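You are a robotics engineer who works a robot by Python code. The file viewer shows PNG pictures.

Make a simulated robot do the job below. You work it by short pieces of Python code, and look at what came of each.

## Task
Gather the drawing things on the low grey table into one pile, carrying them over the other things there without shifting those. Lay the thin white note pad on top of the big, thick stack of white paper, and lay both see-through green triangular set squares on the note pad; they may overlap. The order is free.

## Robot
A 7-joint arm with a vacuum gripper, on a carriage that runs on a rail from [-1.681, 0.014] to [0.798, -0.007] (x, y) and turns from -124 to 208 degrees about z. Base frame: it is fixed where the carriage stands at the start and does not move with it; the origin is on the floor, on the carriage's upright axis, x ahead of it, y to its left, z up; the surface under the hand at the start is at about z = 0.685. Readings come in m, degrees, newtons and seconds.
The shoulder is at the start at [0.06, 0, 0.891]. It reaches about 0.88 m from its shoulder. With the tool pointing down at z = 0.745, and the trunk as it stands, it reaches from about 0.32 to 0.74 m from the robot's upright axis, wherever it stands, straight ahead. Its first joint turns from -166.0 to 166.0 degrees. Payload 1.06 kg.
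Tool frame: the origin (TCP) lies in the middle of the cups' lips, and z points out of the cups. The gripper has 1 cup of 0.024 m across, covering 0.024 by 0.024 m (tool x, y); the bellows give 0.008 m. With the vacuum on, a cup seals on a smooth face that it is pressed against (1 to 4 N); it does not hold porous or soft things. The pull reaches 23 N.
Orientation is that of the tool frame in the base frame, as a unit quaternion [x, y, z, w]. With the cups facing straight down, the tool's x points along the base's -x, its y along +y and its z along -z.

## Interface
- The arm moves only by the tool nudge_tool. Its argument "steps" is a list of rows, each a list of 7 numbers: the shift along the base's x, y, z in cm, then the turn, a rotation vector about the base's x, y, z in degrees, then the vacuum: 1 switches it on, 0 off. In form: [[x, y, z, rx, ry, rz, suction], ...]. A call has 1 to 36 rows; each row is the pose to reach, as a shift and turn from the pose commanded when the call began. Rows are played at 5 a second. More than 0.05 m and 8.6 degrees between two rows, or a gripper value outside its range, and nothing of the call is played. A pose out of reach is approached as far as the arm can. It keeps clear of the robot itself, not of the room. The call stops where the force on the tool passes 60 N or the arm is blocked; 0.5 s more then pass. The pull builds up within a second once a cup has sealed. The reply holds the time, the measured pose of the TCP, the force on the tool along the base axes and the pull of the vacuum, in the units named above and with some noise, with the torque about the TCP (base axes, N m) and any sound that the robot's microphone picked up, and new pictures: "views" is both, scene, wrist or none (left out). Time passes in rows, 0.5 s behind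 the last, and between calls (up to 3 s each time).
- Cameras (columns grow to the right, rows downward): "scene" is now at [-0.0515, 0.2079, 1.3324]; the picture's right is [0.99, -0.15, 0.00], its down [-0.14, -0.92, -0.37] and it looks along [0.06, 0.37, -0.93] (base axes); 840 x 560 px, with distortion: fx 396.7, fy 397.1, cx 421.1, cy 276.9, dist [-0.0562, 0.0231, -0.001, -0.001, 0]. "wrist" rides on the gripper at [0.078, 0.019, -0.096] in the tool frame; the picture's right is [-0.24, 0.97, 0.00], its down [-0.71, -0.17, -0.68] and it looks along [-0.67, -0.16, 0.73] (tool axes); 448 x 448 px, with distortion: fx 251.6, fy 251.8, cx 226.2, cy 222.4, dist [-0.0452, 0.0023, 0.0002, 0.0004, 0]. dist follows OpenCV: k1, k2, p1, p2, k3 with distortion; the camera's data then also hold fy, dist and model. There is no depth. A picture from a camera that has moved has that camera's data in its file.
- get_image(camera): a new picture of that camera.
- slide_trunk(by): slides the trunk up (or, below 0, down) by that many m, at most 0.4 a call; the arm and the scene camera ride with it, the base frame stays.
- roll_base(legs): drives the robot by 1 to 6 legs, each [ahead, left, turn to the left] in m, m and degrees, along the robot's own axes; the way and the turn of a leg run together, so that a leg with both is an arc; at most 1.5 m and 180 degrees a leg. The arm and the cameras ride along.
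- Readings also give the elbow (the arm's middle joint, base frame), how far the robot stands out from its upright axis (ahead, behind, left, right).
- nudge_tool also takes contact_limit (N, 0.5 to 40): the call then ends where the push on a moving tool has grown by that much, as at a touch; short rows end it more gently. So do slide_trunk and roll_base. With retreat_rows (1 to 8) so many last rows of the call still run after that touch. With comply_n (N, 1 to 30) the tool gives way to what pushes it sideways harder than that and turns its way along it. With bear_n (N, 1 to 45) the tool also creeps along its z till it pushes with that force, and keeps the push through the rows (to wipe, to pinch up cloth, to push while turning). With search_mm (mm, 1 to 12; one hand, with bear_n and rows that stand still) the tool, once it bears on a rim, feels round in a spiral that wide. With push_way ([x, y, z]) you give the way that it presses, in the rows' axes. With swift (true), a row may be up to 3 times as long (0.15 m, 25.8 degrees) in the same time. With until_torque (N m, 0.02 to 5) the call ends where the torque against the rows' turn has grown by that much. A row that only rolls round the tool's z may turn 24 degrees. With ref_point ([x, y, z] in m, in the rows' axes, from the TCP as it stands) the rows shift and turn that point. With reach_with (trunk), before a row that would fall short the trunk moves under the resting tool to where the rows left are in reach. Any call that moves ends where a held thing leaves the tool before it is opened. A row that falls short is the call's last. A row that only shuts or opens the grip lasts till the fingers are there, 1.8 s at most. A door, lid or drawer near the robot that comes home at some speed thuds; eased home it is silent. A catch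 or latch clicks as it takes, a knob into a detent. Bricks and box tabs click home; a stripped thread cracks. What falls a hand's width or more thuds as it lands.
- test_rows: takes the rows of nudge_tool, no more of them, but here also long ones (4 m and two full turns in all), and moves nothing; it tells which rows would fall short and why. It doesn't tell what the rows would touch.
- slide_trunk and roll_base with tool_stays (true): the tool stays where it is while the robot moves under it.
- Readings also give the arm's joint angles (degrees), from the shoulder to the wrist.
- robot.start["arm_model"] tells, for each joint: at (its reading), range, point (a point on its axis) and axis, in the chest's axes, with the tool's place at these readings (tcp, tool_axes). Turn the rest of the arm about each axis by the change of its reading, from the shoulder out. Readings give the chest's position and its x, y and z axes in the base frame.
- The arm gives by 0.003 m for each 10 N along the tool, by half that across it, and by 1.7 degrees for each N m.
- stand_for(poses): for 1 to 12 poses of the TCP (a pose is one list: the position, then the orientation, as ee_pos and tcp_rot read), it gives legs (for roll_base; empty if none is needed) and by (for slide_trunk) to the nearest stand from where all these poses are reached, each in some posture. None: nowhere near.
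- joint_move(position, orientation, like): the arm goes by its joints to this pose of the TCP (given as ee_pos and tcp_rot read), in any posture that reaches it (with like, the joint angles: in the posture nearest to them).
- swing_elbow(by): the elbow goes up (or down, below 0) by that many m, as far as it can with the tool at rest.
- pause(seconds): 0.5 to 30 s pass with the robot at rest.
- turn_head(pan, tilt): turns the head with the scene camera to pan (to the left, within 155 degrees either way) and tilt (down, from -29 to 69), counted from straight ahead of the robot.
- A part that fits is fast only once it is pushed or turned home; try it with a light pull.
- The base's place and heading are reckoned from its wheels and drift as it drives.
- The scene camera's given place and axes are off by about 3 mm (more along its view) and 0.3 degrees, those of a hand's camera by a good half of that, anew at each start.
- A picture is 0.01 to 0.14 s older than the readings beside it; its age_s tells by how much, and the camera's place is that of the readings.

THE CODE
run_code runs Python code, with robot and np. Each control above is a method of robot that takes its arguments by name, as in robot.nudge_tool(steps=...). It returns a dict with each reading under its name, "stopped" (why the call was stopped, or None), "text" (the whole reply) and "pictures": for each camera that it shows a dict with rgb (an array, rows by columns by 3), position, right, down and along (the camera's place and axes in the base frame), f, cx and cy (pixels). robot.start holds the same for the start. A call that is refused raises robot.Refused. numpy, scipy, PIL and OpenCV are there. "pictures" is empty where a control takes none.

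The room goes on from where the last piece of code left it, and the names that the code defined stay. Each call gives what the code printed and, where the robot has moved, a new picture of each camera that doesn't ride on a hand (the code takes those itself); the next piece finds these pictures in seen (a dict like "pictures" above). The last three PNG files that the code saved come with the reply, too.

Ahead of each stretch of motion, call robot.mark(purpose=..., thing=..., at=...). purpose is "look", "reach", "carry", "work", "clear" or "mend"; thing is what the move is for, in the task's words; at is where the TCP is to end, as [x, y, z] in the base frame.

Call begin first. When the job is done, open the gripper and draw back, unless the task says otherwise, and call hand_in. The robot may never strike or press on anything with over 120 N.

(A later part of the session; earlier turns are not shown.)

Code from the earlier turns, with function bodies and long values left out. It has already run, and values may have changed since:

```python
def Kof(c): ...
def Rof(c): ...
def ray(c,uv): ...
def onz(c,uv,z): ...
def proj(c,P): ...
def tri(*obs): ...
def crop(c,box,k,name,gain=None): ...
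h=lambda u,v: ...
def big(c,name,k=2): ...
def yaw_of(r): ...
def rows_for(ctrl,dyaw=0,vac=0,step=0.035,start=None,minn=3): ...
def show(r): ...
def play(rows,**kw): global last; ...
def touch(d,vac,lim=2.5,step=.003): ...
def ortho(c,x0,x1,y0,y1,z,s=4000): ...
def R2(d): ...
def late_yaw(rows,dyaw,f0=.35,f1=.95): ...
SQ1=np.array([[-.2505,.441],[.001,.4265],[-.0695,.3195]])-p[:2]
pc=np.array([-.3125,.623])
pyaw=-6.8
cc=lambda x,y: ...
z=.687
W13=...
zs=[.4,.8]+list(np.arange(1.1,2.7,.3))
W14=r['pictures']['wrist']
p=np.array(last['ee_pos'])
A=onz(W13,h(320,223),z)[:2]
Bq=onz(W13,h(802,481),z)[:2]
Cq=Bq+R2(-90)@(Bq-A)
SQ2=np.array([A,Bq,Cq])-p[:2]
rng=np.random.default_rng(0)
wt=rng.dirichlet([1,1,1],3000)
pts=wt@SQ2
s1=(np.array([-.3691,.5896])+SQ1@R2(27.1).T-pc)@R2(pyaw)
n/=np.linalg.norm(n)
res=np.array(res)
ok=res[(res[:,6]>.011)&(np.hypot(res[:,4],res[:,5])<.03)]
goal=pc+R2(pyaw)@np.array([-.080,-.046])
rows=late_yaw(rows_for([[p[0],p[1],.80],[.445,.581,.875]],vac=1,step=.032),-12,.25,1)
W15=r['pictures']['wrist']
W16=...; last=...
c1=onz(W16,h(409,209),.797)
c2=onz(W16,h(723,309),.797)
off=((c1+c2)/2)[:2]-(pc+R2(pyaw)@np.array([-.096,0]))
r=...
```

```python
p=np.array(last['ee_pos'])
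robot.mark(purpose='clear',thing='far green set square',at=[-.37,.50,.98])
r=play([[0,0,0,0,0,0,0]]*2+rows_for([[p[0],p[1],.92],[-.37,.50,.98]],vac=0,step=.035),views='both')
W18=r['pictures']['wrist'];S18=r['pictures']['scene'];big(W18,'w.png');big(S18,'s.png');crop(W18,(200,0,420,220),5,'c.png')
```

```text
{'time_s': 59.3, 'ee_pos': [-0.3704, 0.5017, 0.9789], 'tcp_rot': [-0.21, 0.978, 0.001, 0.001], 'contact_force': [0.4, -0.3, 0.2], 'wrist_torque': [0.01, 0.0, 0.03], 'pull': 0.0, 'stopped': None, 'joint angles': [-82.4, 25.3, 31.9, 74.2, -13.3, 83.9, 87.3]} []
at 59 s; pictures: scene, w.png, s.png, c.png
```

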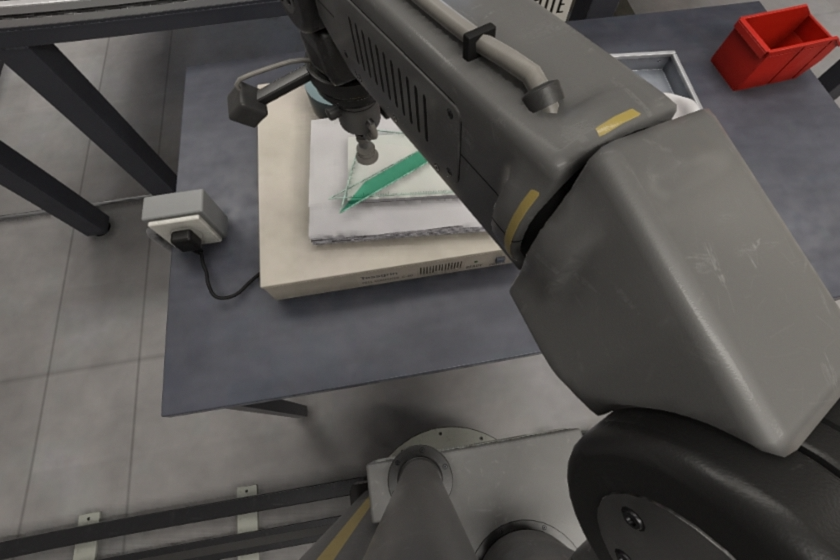

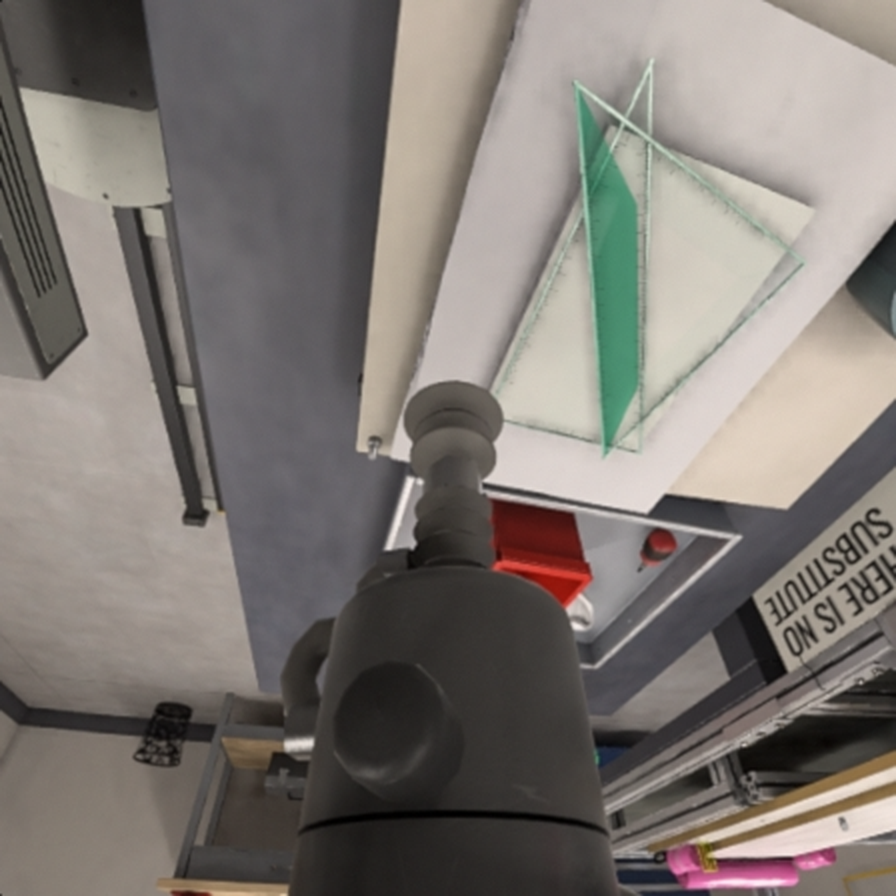

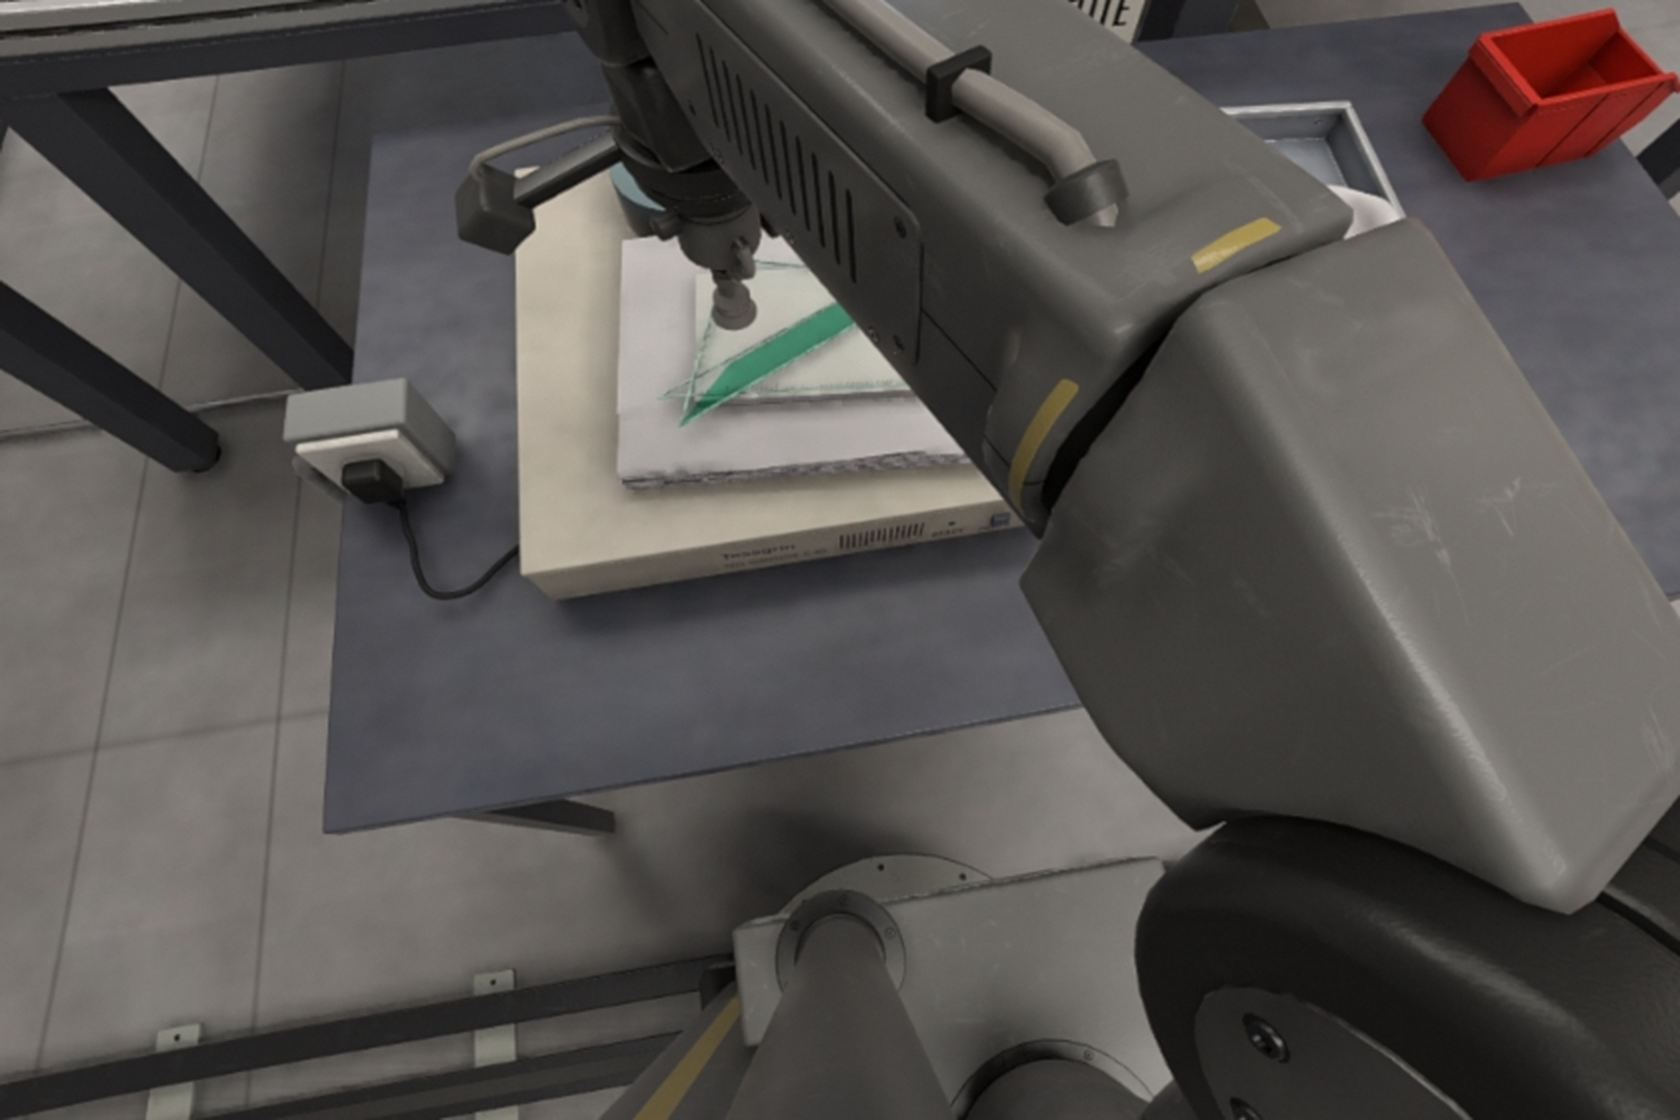

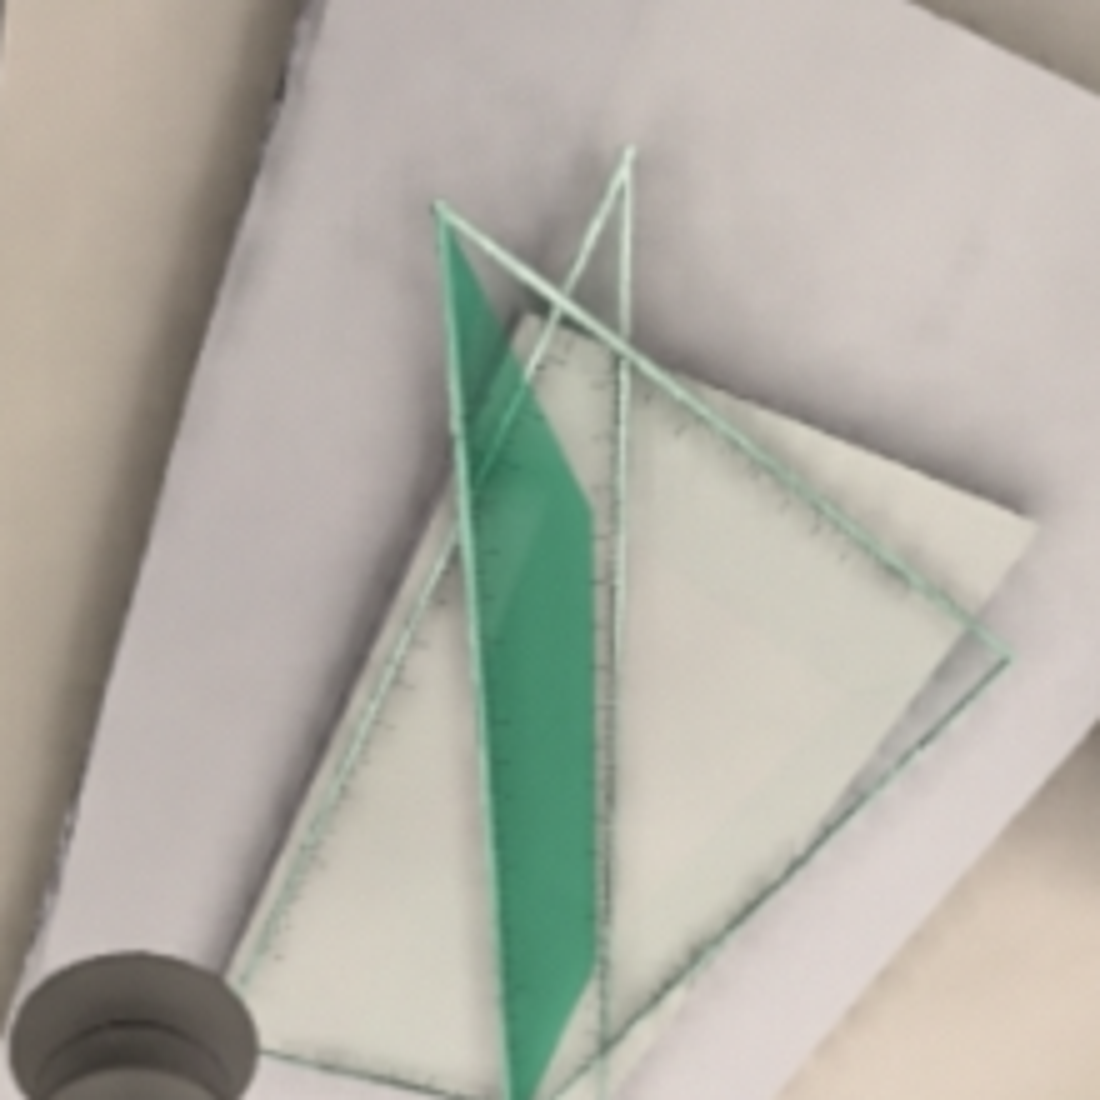

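Request:
hand_in()

```text
Handed in.
```

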